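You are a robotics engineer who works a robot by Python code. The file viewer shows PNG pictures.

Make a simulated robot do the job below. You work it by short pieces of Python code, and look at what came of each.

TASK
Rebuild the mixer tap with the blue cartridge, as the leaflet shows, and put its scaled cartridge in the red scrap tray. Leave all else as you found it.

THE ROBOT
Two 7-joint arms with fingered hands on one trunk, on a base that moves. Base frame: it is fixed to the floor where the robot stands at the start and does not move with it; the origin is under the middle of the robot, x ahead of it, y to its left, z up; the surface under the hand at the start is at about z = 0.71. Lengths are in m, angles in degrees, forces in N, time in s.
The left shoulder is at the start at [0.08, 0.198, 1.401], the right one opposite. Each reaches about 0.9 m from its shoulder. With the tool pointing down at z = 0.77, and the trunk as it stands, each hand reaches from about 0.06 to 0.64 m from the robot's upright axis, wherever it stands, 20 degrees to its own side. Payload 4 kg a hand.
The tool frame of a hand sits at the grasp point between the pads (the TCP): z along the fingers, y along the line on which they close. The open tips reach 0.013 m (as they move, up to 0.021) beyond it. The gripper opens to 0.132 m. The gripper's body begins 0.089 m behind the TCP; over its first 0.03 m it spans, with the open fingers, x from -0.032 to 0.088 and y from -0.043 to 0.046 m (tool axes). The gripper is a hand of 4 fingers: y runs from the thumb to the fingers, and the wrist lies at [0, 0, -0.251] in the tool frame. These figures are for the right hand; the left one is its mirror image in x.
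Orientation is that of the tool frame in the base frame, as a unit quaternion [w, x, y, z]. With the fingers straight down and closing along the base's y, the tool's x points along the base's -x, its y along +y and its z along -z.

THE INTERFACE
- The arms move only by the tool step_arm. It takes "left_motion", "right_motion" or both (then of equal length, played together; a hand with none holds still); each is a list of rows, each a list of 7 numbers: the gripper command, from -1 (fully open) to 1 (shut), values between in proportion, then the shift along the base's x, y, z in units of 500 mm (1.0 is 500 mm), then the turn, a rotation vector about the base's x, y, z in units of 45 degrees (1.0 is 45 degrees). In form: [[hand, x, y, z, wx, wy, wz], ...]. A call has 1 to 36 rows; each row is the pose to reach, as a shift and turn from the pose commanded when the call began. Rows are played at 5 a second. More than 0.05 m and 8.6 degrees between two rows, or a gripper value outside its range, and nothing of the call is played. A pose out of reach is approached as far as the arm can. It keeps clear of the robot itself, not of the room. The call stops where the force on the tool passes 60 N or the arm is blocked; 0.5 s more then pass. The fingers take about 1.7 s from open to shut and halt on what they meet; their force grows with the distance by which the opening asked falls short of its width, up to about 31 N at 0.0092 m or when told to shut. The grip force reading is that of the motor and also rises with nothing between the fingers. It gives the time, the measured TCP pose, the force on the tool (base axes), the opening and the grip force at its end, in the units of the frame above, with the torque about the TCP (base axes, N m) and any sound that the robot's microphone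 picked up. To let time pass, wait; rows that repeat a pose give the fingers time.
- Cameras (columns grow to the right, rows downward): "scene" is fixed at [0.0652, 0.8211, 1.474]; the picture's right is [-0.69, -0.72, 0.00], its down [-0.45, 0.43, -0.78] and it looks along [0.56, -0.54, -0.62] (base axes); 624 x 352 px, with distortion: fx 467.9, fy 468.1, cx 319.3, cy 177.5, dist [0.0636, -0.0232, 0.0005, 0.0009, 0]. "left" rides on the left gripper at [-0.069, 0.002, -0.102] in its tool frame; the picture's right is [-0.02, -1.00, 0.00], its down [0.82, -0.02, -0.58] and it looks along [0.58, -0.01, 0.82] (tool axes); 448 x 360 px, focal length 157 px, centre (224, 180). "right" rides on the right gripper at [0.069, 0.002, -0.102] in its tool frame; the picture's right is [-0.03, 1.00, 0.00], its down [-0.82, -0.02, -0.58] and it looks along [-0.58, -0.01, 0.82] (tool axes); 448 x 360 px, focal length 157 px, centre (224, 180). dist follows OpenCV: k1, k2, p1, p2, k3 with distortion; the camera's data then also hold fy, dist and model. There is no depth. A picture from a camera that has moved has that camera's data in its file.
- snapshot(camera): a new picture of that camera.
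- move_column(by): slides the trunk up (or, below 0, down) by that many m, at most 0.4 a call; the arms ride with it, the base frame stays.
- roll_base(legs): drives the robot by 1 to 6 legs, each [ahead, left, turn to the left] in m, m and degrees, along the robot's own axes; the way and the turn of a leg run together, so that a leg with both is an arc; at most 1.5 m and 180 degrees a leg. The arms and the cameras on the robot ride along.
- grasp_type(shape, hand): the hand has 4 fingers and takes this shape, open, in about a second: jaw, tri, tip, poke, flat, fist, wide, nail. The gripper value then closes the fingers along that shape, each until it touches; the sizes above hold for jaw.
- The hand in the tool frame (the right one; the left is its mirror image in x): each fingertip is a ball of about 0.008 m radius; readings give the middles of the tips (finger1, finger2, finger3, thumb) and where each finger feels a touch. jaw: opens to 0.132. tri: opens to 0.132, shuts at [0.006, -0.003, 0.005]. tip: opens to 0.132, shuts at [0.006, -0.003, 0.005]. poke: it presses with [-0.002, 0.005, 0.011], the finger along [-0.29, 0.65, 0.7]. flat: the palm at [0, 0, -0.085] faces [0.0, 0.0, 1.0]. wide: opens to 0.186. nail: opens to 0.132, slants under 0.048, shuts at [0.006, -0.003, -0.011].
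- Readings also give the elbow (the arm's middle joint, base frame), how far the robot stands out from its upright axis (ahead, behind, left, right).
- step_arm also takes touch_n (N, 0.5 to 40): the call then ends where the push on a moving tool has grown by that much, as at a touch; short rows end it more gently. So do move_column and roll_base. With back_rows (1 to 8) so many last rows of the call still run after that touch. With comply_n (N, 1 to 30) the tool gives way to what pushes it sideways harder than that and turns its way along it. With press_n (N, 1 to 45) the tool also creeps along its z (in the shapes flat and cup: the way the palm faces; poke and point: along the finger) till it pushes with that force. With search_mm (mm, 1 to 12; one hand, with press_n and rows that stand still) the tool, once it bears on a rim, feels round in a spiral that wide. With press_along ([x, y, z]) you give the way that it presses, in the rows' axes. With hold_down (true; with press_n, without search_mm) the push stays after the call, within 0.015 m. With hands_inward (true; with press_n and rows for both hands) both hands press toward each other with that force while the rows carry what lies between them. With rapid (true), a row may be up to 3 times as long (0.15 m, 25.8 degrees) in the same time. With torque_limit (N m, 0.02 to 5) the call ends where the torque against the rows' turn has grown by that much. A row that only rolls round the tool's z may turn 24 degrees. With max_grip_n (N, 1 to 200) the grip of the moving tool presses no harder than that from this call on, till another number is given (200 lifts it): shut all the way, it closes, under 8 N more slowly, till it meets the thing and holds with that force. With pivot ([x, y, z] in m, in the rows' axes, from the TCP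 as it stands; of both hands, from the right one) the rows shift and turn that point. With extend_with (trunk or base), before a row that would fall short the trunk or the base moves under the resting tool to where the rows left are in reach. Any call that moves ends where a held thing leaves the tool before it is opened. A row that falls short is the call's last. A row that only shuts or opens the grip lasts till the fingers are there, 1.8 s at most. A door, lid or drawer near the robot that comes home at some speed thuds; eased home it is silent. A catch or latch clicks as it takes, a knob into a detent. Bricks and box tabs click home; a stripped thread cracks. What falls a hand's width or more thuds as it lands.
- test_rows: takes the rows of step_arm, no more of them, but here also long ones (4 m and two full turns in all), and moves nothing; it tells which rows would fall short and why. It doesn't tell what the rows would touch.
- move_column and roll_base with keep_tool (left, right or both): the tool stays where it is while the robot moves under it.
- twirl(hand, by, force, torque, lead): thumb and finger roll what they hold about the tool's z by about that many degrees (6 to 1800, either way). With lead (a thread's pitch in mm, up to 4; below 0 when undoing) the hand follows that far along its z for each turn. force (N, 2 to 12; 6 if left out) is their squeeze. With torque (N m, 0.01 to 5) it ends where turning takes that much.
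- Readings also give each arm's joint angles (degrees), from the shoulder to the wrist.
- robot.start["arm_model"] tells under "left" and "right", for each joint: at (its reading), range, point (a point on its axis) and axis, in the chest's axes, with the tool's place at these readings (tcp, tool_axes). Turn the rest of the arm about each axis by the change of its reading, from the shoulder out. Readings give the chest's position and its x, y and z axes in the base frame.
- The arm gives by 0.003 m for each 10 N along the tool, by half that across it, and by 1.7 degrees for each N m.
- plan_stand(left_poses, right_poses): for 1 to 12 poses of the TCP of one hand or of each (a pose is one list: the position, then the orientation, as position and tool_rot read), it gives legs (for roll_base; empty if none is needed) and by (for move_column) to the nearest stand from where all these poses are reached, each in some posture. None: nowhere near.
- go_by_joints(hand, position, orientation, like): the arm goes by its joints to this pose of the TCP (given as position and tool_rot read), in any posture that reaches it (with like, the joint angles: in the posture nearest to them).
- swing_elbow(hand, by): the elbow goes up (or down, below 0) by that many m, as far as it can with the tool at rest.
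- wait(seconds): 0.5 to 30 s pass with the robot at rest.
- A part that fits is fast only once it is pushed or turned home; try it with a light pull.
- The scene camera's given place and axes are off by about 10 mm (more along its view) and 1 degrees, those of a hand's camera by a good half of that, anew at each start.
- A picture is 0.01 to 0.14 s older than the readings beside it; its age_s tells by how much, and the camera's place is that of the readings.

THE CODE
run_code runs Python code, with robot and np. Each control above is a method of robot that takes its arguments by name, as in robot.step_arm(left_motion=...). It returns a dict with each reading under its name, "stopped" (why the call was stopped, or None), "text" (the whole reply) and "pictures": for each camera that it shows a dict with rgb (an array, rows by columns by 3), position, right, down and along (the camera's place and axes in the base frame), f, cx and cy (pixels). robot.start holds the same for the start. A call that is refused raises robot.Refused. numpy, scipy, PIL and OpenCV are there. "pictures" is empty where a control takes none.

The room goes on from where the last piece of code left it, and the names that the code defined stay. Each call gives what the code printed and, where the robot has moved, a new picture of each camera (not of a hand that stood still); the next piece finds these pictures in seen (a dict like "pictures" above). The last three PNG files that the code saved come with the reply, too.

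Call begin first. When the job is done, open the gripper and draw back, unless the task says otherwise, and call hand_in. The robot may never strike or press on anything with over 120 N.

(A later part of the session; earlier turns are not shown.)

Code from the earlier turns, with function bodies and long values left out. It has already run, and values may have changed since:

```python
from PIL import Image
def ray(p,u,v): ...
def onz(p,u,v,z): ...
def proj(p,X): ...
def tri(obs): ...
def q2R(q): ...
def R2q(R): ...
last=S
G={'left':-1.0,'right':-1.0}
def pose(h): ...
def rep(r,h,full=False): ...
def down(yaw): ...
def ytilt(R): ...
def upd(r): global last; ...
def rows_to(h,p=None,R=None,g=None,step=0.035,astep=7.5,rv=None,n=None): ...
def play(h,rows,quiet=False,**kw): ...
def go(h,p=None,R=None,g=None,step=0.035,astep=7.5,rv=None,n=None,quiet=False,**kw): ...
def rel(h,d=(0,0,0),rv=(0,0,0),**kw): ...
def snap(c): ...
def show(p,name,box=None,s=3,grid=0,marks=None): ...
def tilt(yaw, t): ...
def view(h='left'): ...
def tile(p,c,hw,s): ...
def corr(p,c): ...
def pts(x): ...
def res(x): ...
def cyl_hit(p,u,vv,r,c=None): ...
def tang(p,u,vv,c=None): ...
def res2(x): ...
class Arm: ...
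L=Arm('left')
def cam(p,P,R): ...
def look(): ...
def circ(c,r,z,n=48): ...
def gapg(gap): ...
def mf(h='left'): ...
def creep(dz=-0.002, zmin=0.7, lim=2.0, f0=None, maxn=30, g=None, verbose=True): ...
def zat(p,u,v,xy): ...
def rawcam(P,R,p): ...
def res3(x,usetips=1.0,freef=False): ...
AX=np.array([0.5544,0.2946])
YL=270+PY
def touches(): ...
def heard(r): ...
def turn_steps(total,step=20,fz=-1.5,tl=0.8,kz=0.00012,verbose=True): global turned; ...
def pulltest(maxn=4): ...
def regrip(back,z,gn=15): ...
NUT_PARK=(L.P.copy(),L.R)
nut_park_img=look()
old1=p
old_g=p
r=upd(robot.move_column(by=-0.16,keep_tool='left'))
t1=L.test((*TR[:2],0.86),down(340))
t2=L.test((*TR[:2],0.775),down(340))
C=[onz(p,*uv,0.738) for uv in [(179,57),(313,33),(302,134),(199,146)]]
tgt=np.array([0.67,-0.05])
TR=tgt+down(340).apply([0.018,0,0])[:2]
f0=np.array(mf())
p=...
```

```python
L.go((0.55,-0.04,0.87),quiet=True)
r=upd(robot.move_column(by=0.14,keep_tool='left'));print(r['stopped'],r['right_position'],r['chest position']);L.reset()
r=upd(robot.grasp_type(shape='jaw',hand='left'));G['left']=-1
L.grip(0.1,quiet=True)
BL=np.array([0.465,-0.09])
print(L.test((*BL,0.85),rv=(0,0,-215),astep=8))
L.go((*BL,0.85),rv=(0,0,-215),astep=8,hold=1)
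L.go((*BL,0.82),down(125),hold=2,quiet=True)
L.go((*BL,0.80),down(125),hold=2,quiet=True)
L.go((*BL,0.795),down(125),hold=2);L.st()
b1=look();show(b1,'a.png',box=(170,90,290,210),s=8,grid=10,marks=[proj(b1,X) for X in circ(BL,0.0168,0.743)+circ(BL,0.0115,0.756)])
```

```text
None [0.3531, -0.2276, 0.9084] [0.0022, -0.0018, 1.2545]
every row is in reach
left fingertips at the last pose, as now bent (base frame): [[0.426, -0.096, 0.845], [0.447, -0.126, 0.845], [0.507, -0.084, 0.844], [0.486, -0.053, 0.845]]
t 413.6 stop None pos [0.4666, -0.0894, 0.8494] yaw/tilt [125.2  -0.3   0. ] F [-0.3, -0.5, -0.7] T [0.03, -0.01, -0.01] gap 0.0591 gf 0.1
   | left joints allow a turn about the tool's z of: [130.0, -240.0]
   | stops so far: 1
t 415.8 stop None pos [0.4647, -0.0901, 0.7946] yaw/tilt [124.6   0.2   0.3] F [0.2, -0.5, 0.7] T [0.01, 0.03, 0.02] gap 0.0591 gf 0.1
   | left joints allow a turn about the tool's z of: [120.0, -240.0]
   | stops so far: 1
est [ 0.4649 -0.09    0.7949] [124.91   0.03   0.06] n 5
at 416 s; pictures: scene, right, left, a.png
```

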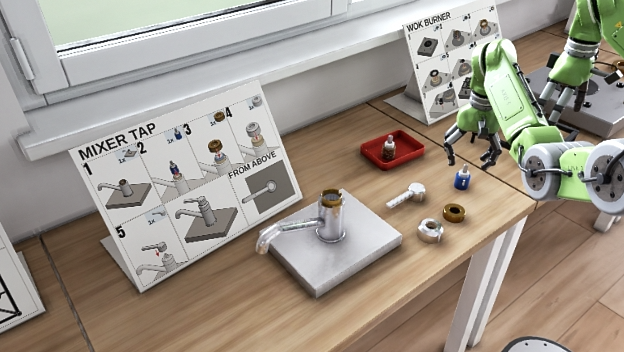

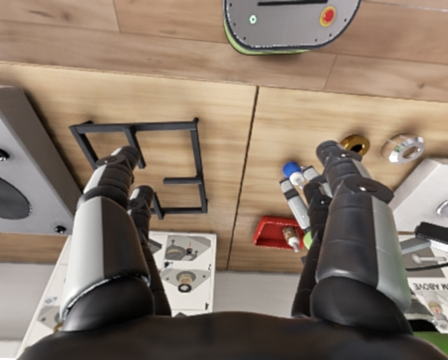

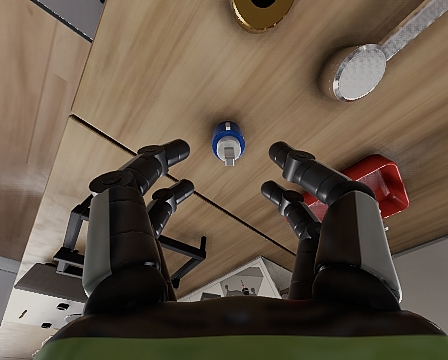

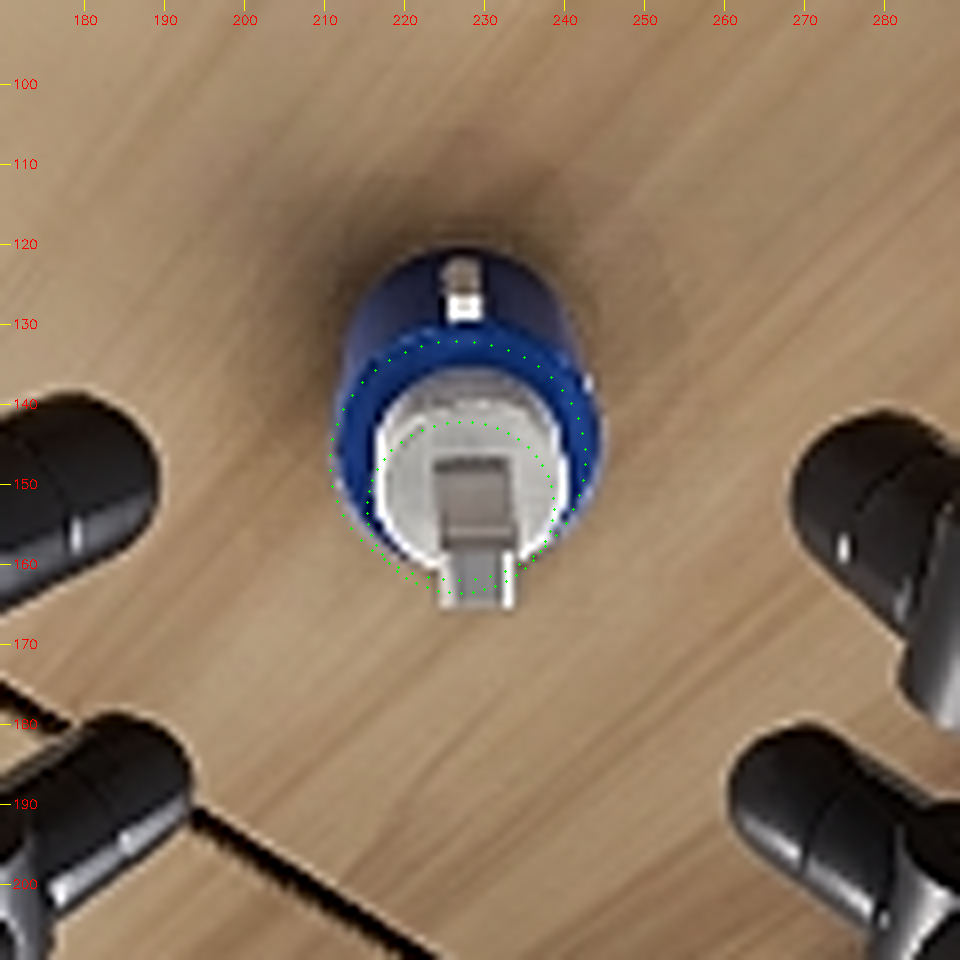

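```python
c1=onz(b1,228.3,150.3,0.756);c2=onz(b1,228.9,162,0.7775);print(c1,c2,onz(old1,229.2,171.5,0.8675),onz(old1,230.4,189.3,0.889))
BL=(c1[:2]+c2[:2])/2;print(BL)
L.go((*BL,0.78),down(125),hold=2,quiet=True)
L.go((*BL,0.7585),down(125),n=3,hold=2,touch_n=3);L.st()
b2=look()
A=np.hstack([tile(old1,(229,160),40,10),tile(b2,(229,160),40,10)]);Image.fromarray(A).save('a.png')
```

```text
[ 0.464  -0.0866  0.756 ] [ 0.4645 -0.0876  0.7775] [0.5535 0.2929 0.8675] [0.5535 0.2936 0.889 ]
[ 0.4642 -0.0871]
t 418.2 stop None pos [0.464, -0.0862, 0.7594] yaw/tilt [125.2  -0.1  -0.2] F [0.0, 0.9, -0.3] T [0.0, 0.01, 0.03] gap 0.0591 gf 0.0
   | left joints allow a turn about the tool's z of: [110.0, -240.0]
   | stops so far: 1
est [ 0.4642 -0.087   0.7586] [125.03  -0.02  -0.03] n 7
at 418 s; pictures: scene, left, a.png
```

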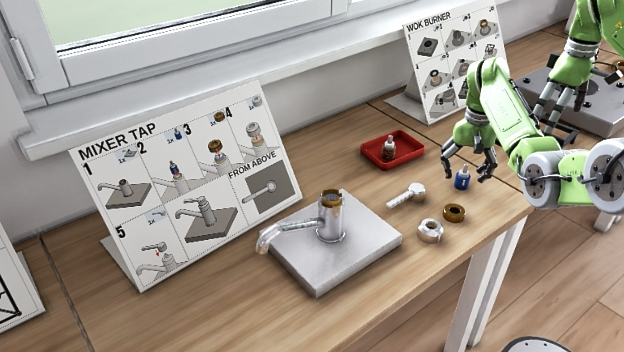

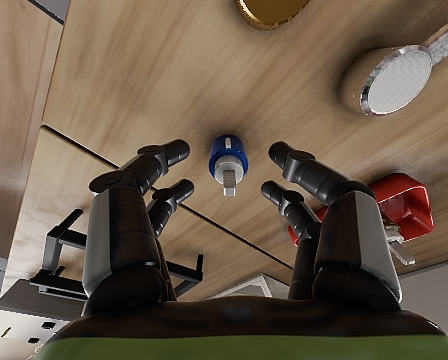

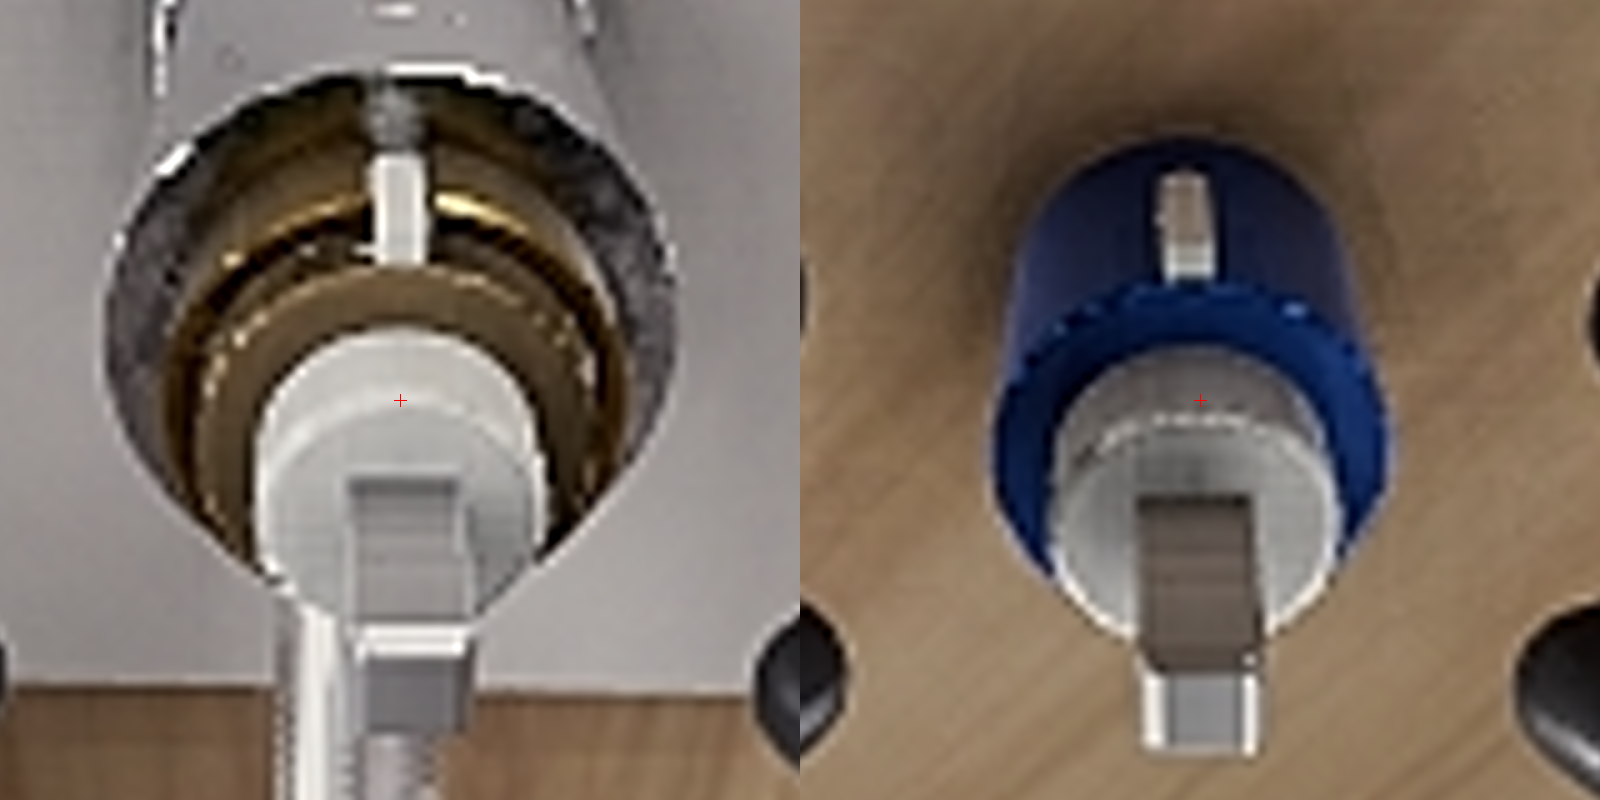

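```python
c1=onz(b2,228.7,173.1,0.756);c2=onz(b2,229.2,191.3,0.7775);print(c1,c2)
BLc=(c1[:2]+c2[:2])/2;YB=126.3
txb=down(YB).apply([1,0,0])[:2]
L.go((*BL,0.81),down(YB),quiet=True)
r=upd(robot.grasp_type(shape='tip',hand='left'));G['left']=-1
L.grip(0.55,quiet=True)
PB=BLc+0.0188*txb
L.go((*PB,0.80),down(YB),hold=2,quiet=True)
L.go((*PB,0.7712),down(YB),n=5,hold=2,touch_n=3);L.st()
b3=look();show(b3,'a.png',box=(170,90,290,210),s=7,grid=10)
```

```text
[ 0.4643 -0.0865  0.756 ] [ 0.4646 -0.0875  0.7775]
t 425.3 stop None pos [0.4761, -0.1022, 0.7706] yaw/tilt [126.2   0.2   0.3] F [-0.3, 0.4, 0.0] T [-0.02, 0.0, 0.01] gap 0.0289 gf 0.1
   | left joints allow a turn about the tool's z of: [110.0, -240.0]
   | stops so far: 1
est [ 0.4756 -0.1022  0.7711] [126.28   0.02   0.04] n 8
at 425 s; pictures: scene, left, a.png
```

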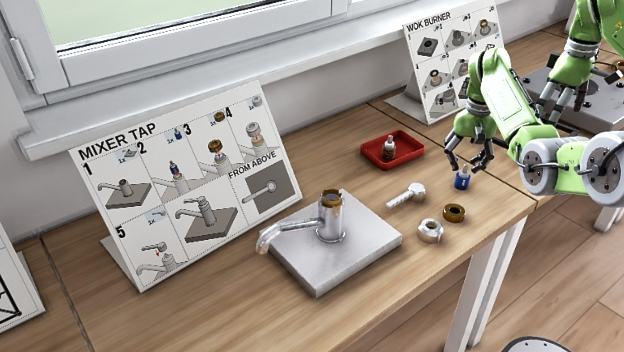

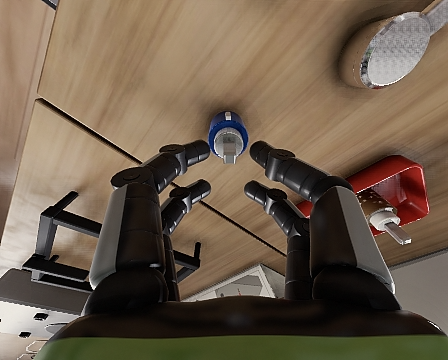

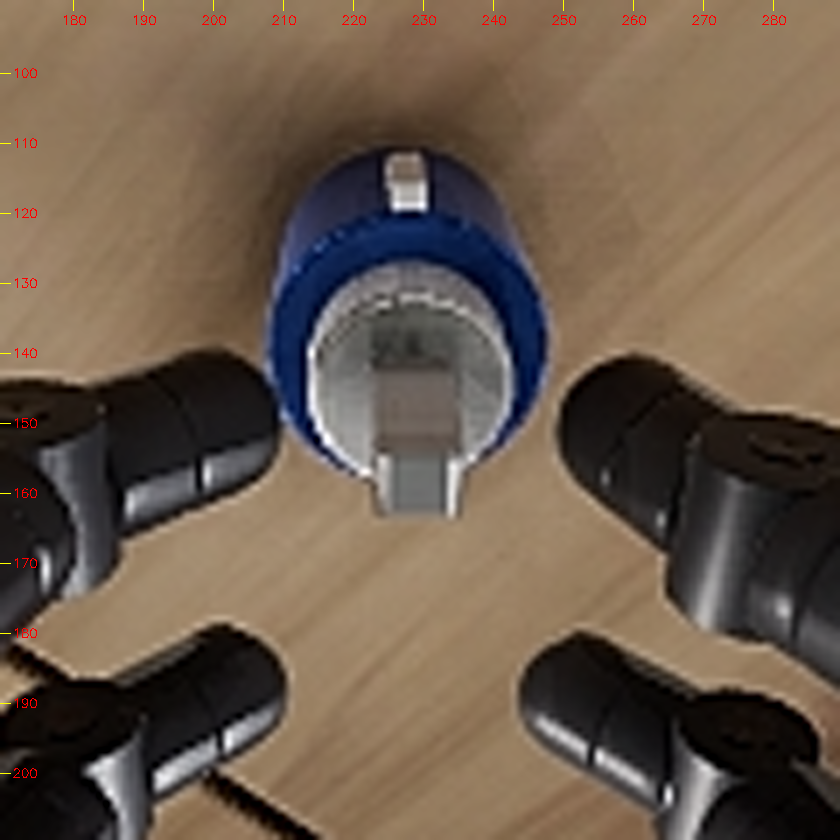

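```python
L.play([[g,0,0,0,0,0,0] for g in (0.65,0.72,0.78,0.82)],free=False,quiet=True)
r=L.grip(1.0,n=3,max_grip_n=7)
r=L.grip(1.0,n=4,max_grip_n=20);print(r['left_fingertips'],mf())
b4=look()
L.rel((0,0,0.02),n=4,free=False,quiet=True)
L.rel((0,0,0.06),n=4,hold=2);print(mf())
b5=look()
A=np.hstack([tile(q,(229,135),35,8) for q in (old_g,b4,b5)]);Image.fromarray(A).save('a.png')
show(snap('scene'),'c.png',box=(420,110,520,210),s=8,grid=10)
```

```text
t 428.3 stop None pos [0.4763, -0.1023, 0.7708] yaw/tilt [126.2   0.2   0.3] F [-0.7, 0.7, -0.4] T [-0.02, -0.02, -0.02] gap 0.0 gf 7.3
   | left_touch: [[-0.018, 0.0068, 0.0061], -, -, [-0.0182, -0.0031, 0.0056]]
   | left joints allow a turn about the tool's z of: [110.0, -240.0]
   | stops so far: 1
t 429.2 stop None pos [0.4763, -0.1023, 0.7706] yaw/tilt [126.2   0.2   0.3] F [0.2, 0.1, 0.4] T [0.03, 0.0, 0.0] gap 0.0001 gf 19.9
   | left_touch: [[-0.0183, 0.0066, 0.0061], -, -, [-0.0177, -0.0034, 0.0055]]
   | left joints allow a turn about the tool's z of: [110.0, -240.0]
   | stops so far: 1
[[-0.0183, 0.0116, 0.006], [0.0184, 0.0046, 0.0043], [0.0184, -0.0062, 0.0034], [-0.019, -0.0078, 0.0055]] [0.0, -0.07, 0.07]
t 431.6 stop None pos [0.4756, -0.1005, 0.8506] yaw/tilt [126.2  -0.1  -0.1] F [-0.9, -0.2, -0.7] T [0.0, 0.01, 0.0] gap 0.0001 gf 20.7
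   | left_touch: [[-0.0188, 0.0057, 0.0058], -, -, [-0.0181, -0.0027, 0.0048]]
   | left joints allow a turn about the tool's z of: [140.0, -240.0]
   | stops so far: 1
[-0.26, 0.04, -0.2]
at 432 s; pictures: scene, left, a.png, c.png
```

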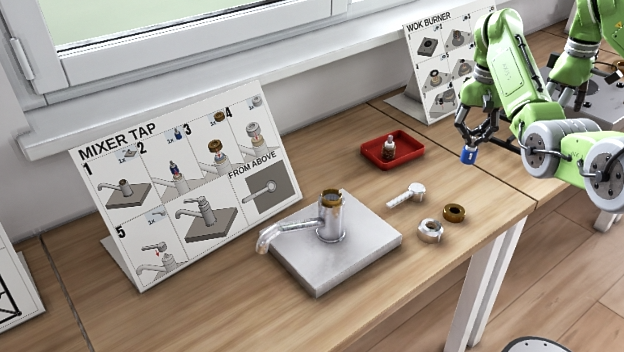

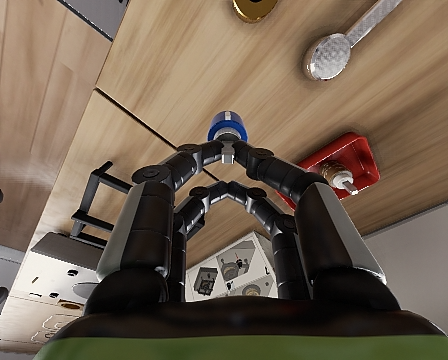

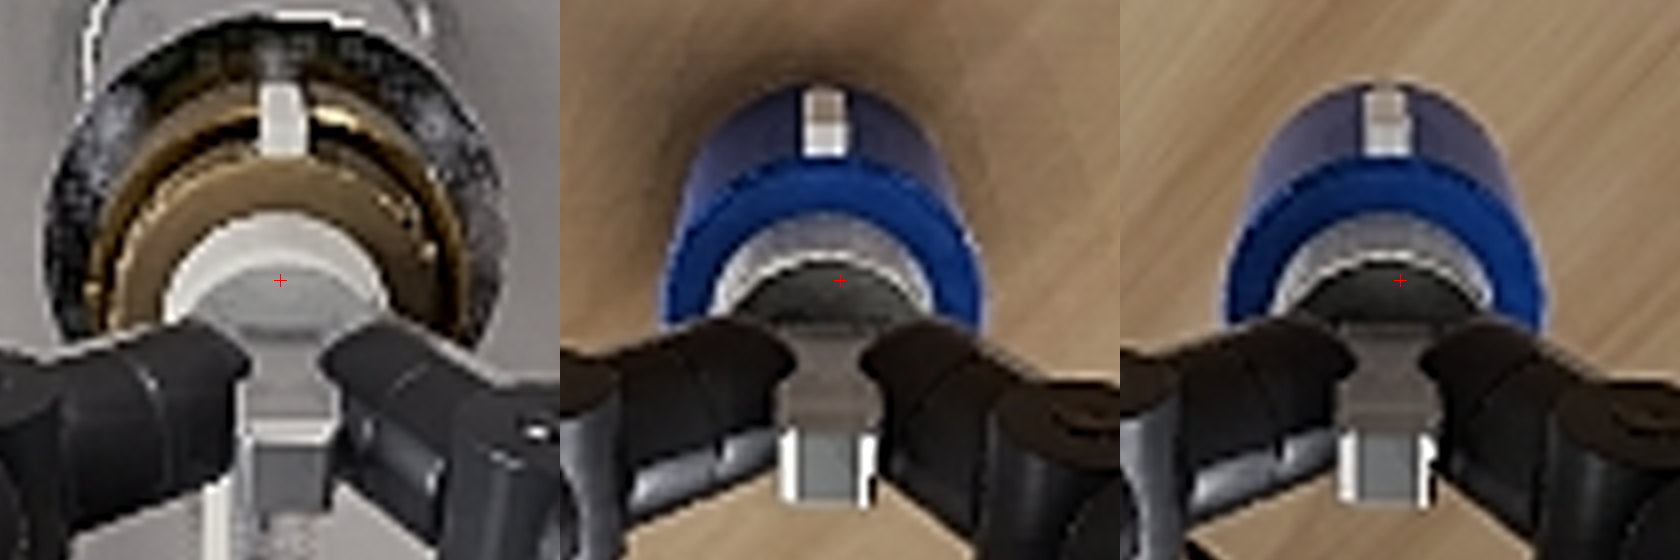

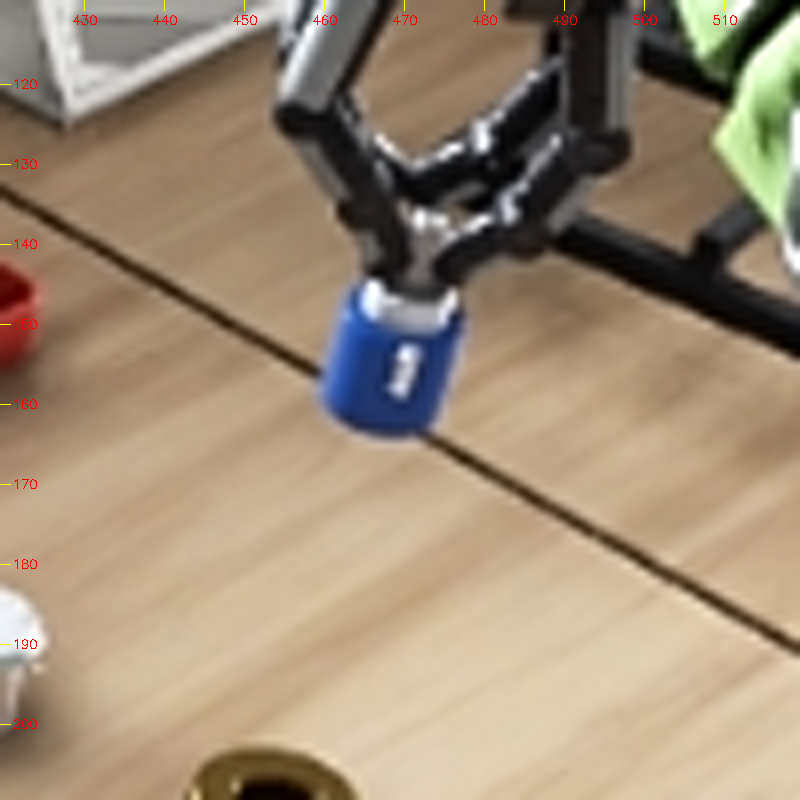

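```python
L.go((0.50,0.05,0.93),rv=(0,0,70),step=0.025,astep=6,quiet=True)
r=upd(robot.move_column(by=0.12,keep_tool='left'));print(r['stopped'],r['right_position'],r['chest position'],r['left_finger_gap']);L.reset()
TG=np.array([0.5545,0.3126])
L.go((0.53,0.2,0.96),down(YL),step=0.025,astep=6,quiet=True)
L.go((*TG,0.96),down(YL),step=0.025,hold=2,quiet=True)
for z in (0.95,0.94,0.93,0.922): L.go((*TG,z),down(YL),hold=2,quiet=True);print(last['left_position'],mf())
L.st();print(last['chest position'],last['left_joint angles'])
b6=look()
show(b6,'a.png',box=(190,85,270,165),s=12,grid=10,marks=[proj(b6,X) for X in circ((0.5538,0.2941),0.0205,0.849)+circ((0.5538,0.2941),0.027,0.839)])
show(snap('scene'),'c.png',box=(300,150,365,225),s=12,grid=10)
```

```text
None [0.3525, -0.226, 0.9638] [0.0016, -0.0007, 1.3165] 0.0001
[0.5565, 0.3128, 0.9498] [0.11, -0.11, -0.69]
[0.5549, 0.3133, 0.9409] [0.17, -0.14, -0.94]
[0.5549, 0.3107, 0.9296] [0.29, 0.02, -0.86]
[0.5546, 0.313, 0.9217] [0.16, 0.07, -0.79]
est [0.5545 0.3127 0.922 ] [-95.93  -0.01  -0.01] n 7
[0.002, 0.0006, 1.3151] [13.7, 3.5, 71.4, 28.8, 47.3, -130.6, 27.6]
at 446 s; pictures: scene, right, left, a.png, c.png
```

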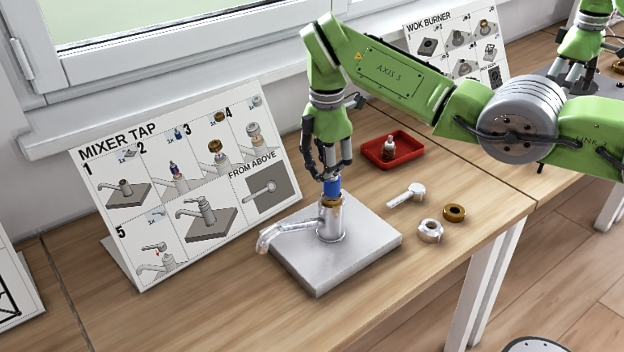

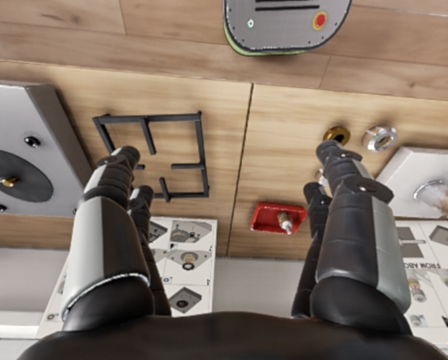

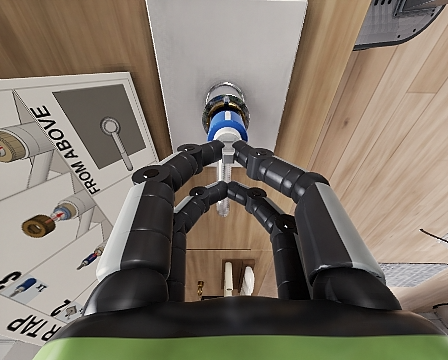

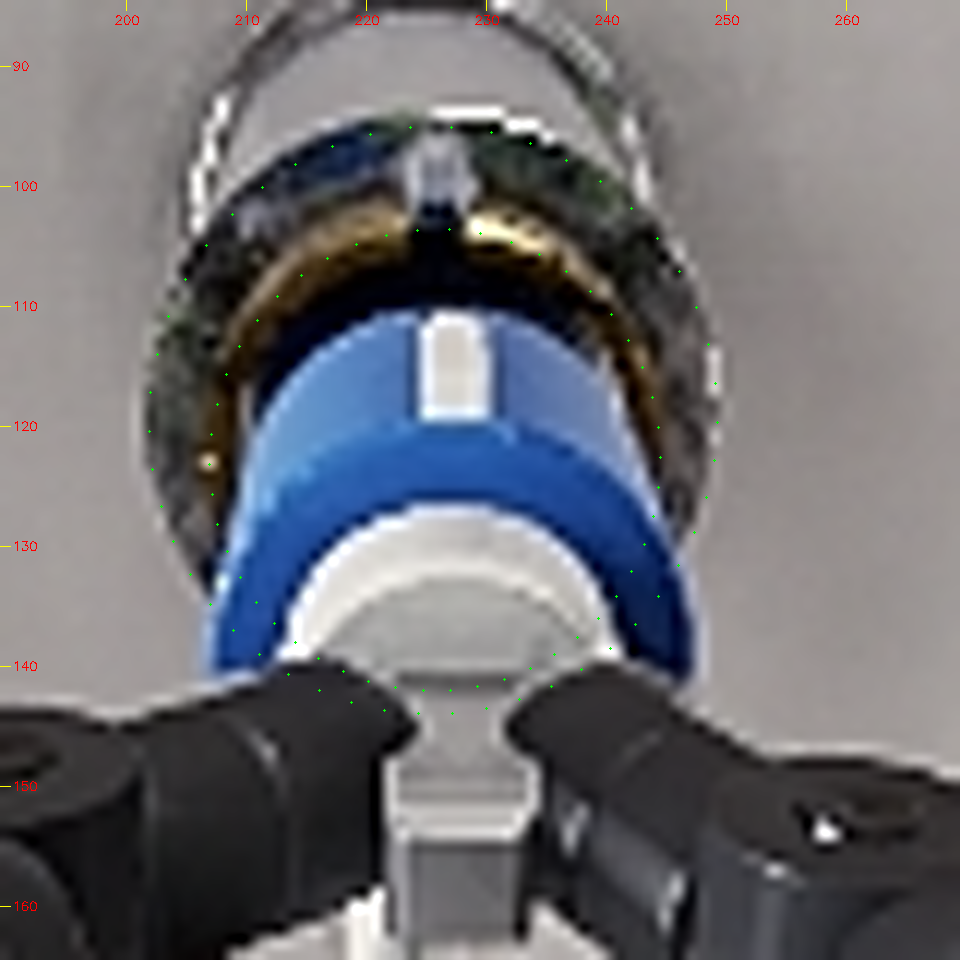

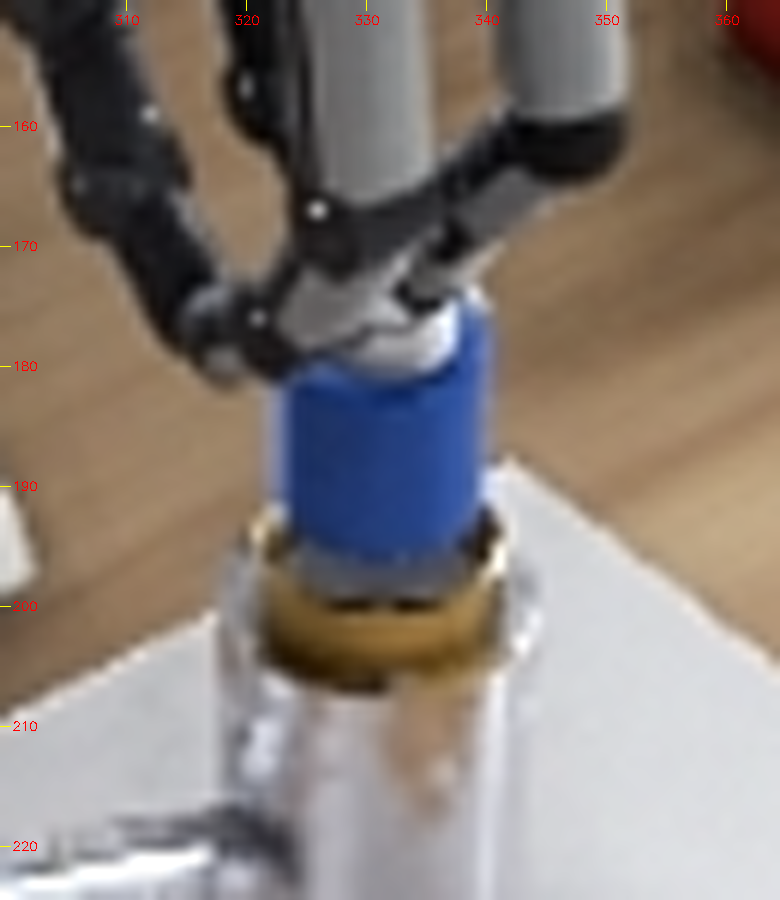

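```python
TG=np.array([0.5549,0.3125])
L.go((*TG,0.914),down(YL),n=2,hold=2,quiet=True);f0=np.array(mf());print(f0)
b7=look()
creep(dz=-0.002,zmin=0.9015,f0=f0,lim=1.5)
b8=look()
A=np.hstack([tile(q,(228,125),32,12) for q in (b7,b8)]);Image.fromarray(A).save('a.png')
```

```text
[ 0.21  0.23 -0.42]
0.9119 [0.5545, 0.3131, 0.9112] [ 0.02  0.02 -0.3 ] [0.0, 0.0, 0.01] 0.0003 [] 
0.9099 [0.5547, 0.3124, 0.9094] [ 0.23  0.57 -0.79] [0.0, -0.01, -0.01] 0.0003 [] 
0.9079 [0.5549, 0.3132, 0.9076] [ 0.07  0.17 -0.54] [0.06, -0.03, 0.02] 0.0003 [] 
0.9059 [0.5546, 0.3125, 0.9065] [ 0.23  0.1  -0.42] [0.01, -0.01, 0.02] 0.0003 [] 
0.9039 [0.5545, 0.3133, 0.9048] [ 0.16  0.3  -0.33] [0.0, 0.02, 0.0] 0.0003 [] 
0.9019 [0.554, 0.3117, 0.9019] [ 0.46 -0.01 -0.66] [0.0, 0.01, 0.04] 0.0002 []
at 451 s; pictures: scene, left, a.png
```

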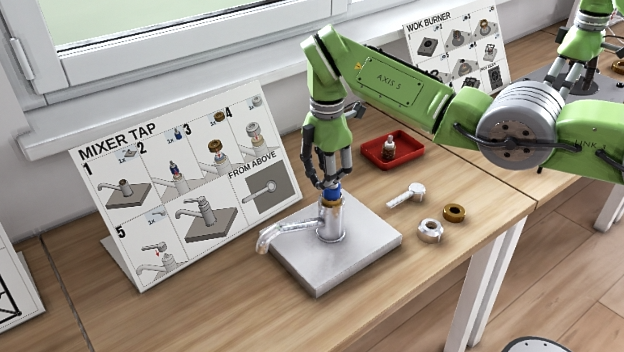

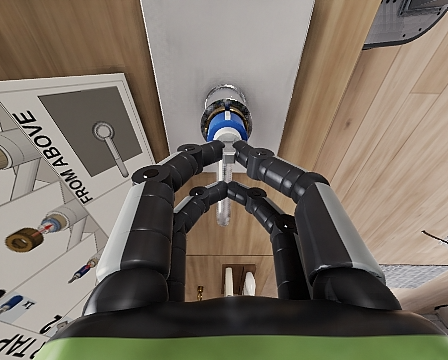

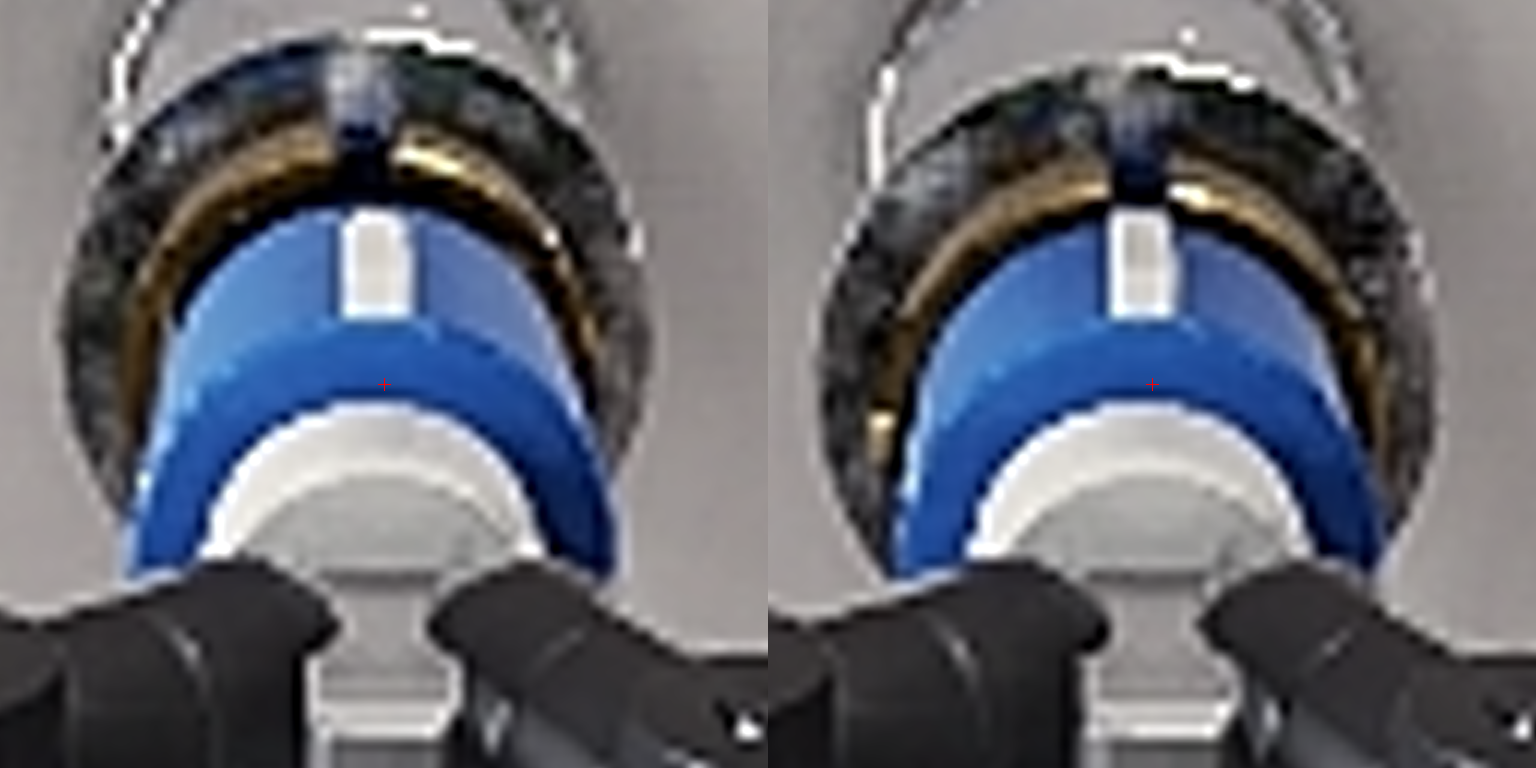

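```python
L.rel((0.0003,0,0),n=1,free=False,quiet=True)
creep(dz=-0.002,zmin=0.885,f0=f0,lim=1.5)
if L.P[2]<0.8865: creep(dz=-0.001,zmin=0.877,f0=f0,lim=4)
b9=look()
A=np.hstack([tile(q,(228,125),32,12) for q in (old_g,b9)]);Image.fromarray(A).save('a.png')
```

```text
0.8999 [0.5558, 0.3143, 0.9008] [-0.03  0.18 -0.75] [0.0, -0.05, 0.01] 0.0002 [] 
0.8979 [0.5542, 0.3125, 0.899] [ 0.1   0.1  -0.67] [0.01, 0.04, 0.0] 0.0002 [] 
0.8959 [0.5549, 0.313, 0.8963] [ 0.06  0.01 -0.83] [0.0, -0.02, -0.01] 0.0002 [] 
0.8939 [0.5541, 0.3138, 0.8941] [ 0.26  0.13 -0.39] [0.02, -0.02, 0.0] 0.0002 [] 
0.8919 [0.554, 0.3117, 0.8931] [ 0.34  0.08 -0.35] [0.01, -0.01, 0.0] 0.0002 [] 
0.8899 [0.5552, 0.3121, 0.8903] [-0.27  0.12 -0.74] [-0.02, 0.04, -0.03] 0.0002 [] 
0.8879 [0.5547, 0.3111, 0.8874] [-0.18  0.52 -0.55] [0.01, 0.02, -0.04] 0.0002 [] 
0.8859 [0.5555, 0.3134, 0.8857] [-0.08 -0.31 -0.73] [0.02, 0.01, 0.01] 0.0002 [] 
0.8849 [0.5555, 0.3133, 0.8858] [-0.12 -0.18 -0.99] [0.01, -0.02, 0.0] 0.0002 [] 
0.8839 [0.5554, 0.3131, 0.8844] [-0.05 -0.06 -0.04] [0.02, 0.08, -0.01] 0.0002 [] 
0.8829 [0.5537, 0.3129, 0.883] [ 0.18 -0.24 -0.19] [0.03, 0.0, -0.01] 0.0002 [] 
0.8819 [0.5539, 0.3124, 0.8826] [-0.2  -0.03  0.94] [-0.05, 0.03, 0.03] 0.0003 [] 
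0.8809 [0.5557, 0.3131, 0.8816] [ 0.57 -1.09  2.73] [-0.05, 0.05, 0.0] 0.0003 [] 
0.8799 [0.5557, 0.3131, 0.8815] [ 0.23 -0.82  3.7 ] [-0.09, 0.05, 0.03] 0.0003 []
at 462 s; pictures: scene, left, a.png
```

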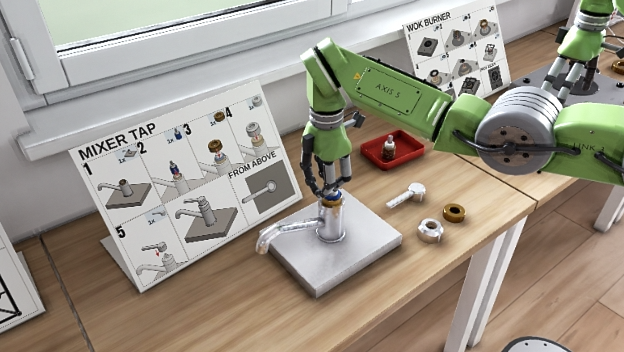

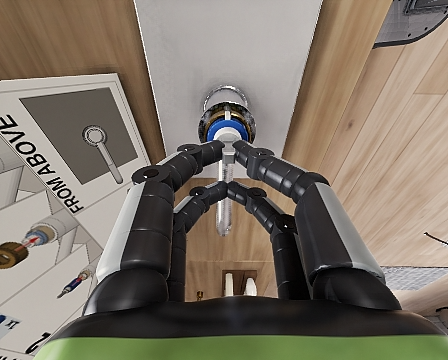

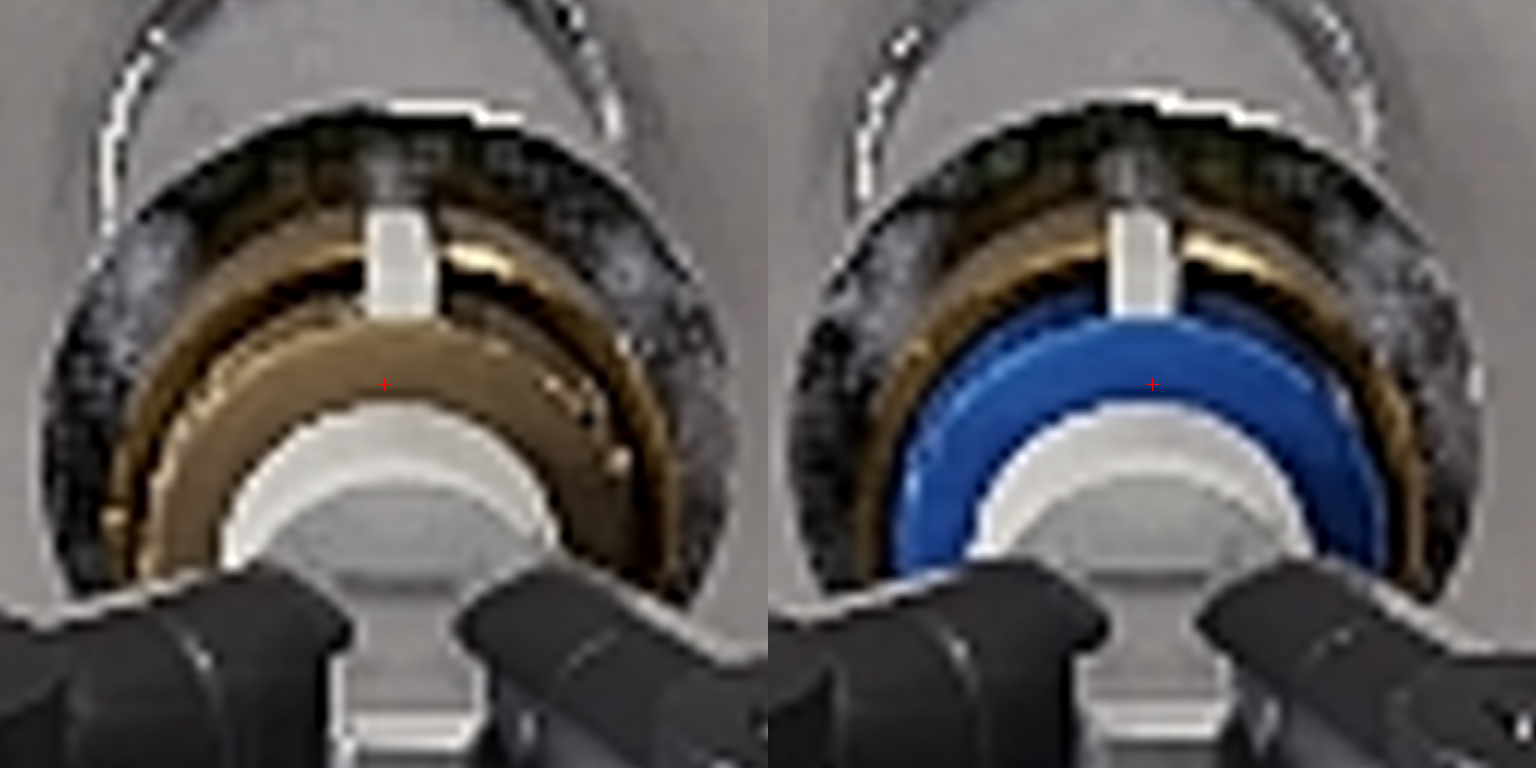

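```python
creep(dz=-0.001,zmin=0.8775,f0=f0,lim=7)
L.go((L.P[0],L.P[1],0.8818),n=1,hold=1,free=False,quiet=True)
L.play([[g,0,0,0,0,0,0] for g in (0.9,0.85,0.8,0.7,0.6,0.5,0.5)],free=False)
L.rel((0,0,0.05),n=4,quiet=True)
r=upd(robot.grasp_type(shape='jaw',hand='left'));G['left']=-1
L.grip(0,quiet=True)
L.go((*AX,0.92),down(YL),quiet=True,hold=1)
L.go((*AX,0.87),down(YL),hold=2,step=0.015);L.st()
new1=look()
A=np.hstack([tile(q,(229,160),40,10) for q in (old1,new1)]);Image.fromarray(A).save('a.png')
```

```text
0.8789 [0.5556, 0.313, 0.8814] [-0.04 -0.9   5.75] [-0.1, 0.03, 0.01] 0.0003 [] 
0.8779 [0.5557, 0.313, 0.8813] [-0.42 -0.44  6.77] [-0.15, 0.11, -0.03] 0.0003 [] 
t 466.5 stop None pos [0.5556, 0.3126, 0.8811] yaw/tilt [-96.2  -0.2   0.1] F [0.0, 0.8, -0.4] T [-0.01, 0.01, -0.02] gap 0.0339 gf 0.1
   | left joints allow a turn about the tool's z of: [210.0, -150.0]
   | stops so far: 1
t 472.6 stop None pos [0.5536, 0.2955, 0.8705] yaw/tilt [-96.2  -0.2   0. ] F [0.6, 0.3, -0.1] T [0.0, 0.03, -0.02] gap 0.0658 gf 0.0
   | left joints allow a turn about the tool's z of: [210.0, -150.0]
   | stops so far: 1
est [0.5543 0.2947 0.8701] [-95.93  -0.02   0.  ] n 8
at 473 s; pictures: scene, left, a.png
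```

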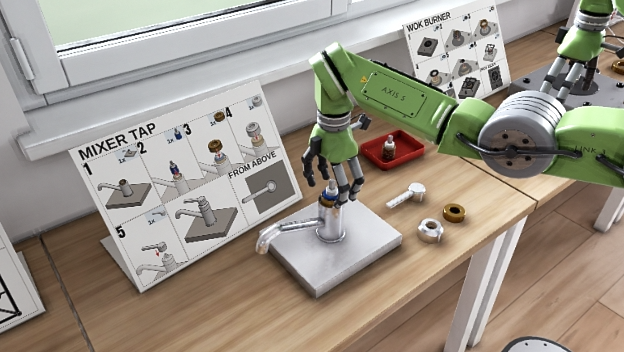

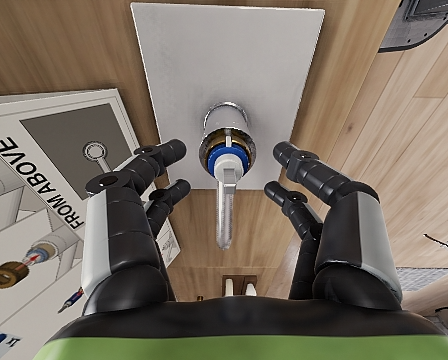

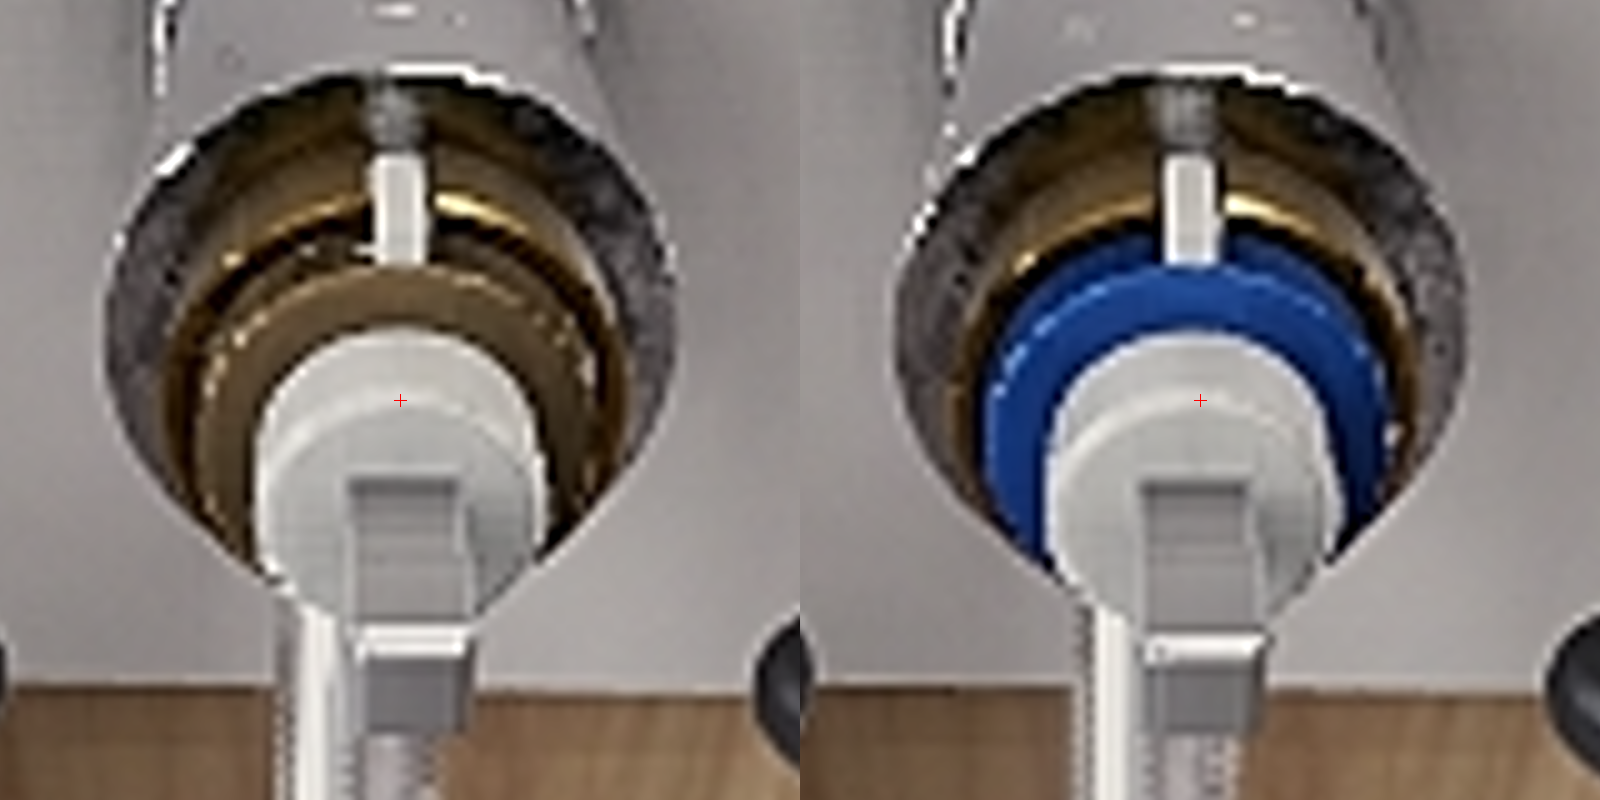

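```python
L.go((*AX,0.93),quiet=True)
r=upd(robot.move_column(by=0.05,keep_tool='left'));print(r['stopped'],r['chest position']);L.fuse()
NP=NUT_PARK[0]
print(L.test((NP[0],NP[1],0.90)))
L.go((0.45,0.12,0.92),down(YL),quiet=True)
L.go((NP[0],NP[1],0.80),down(YL),hold=1,quiet=True)
L.go((NP[0],NP[1],0.76),down(YL),hold=2,quiet=True)
L.go((NP[0],NP[1],0.74),down(YL),hold=2,quiet=True)
L.go((NP[0],NP[1],0.7255),down(YL),n=3,hold=2,touch_n=3);L.st()
p=look()
A=np.hstack([tile(q,(229,170),60,7) for q in (nut_park_img,p)]);Image.fromarray(A).save('a.png')
```

```text
None [0.0033, 0.0005, 1.3584]
every row is in reach
left fingertips at the last pose, as now bent (base frame): [[0.454, -0.002, 0.895], [0.457, 0.034, 0.895], [0.376, 0.042, 0.895], [0.372, 0.005, 0.895]]
t 481.7 stop None pos [0.4144, 0.02, 0.7265] yaw/tilt [-95.7   0.2   0.2] F [1.0, 0.4, 0.6] T [0.0, -0.03, 0.03] gap 0.0658 gf 0.0
   | left joints allow a turn about the tool's z of: [220.0, -120.0]
   | stops so far: 1
est [0.4149 0.0199 0.7256] [-95.87   0.02   0.02] n 8
at 482 s; pictures: scene, right, left, a.png
```

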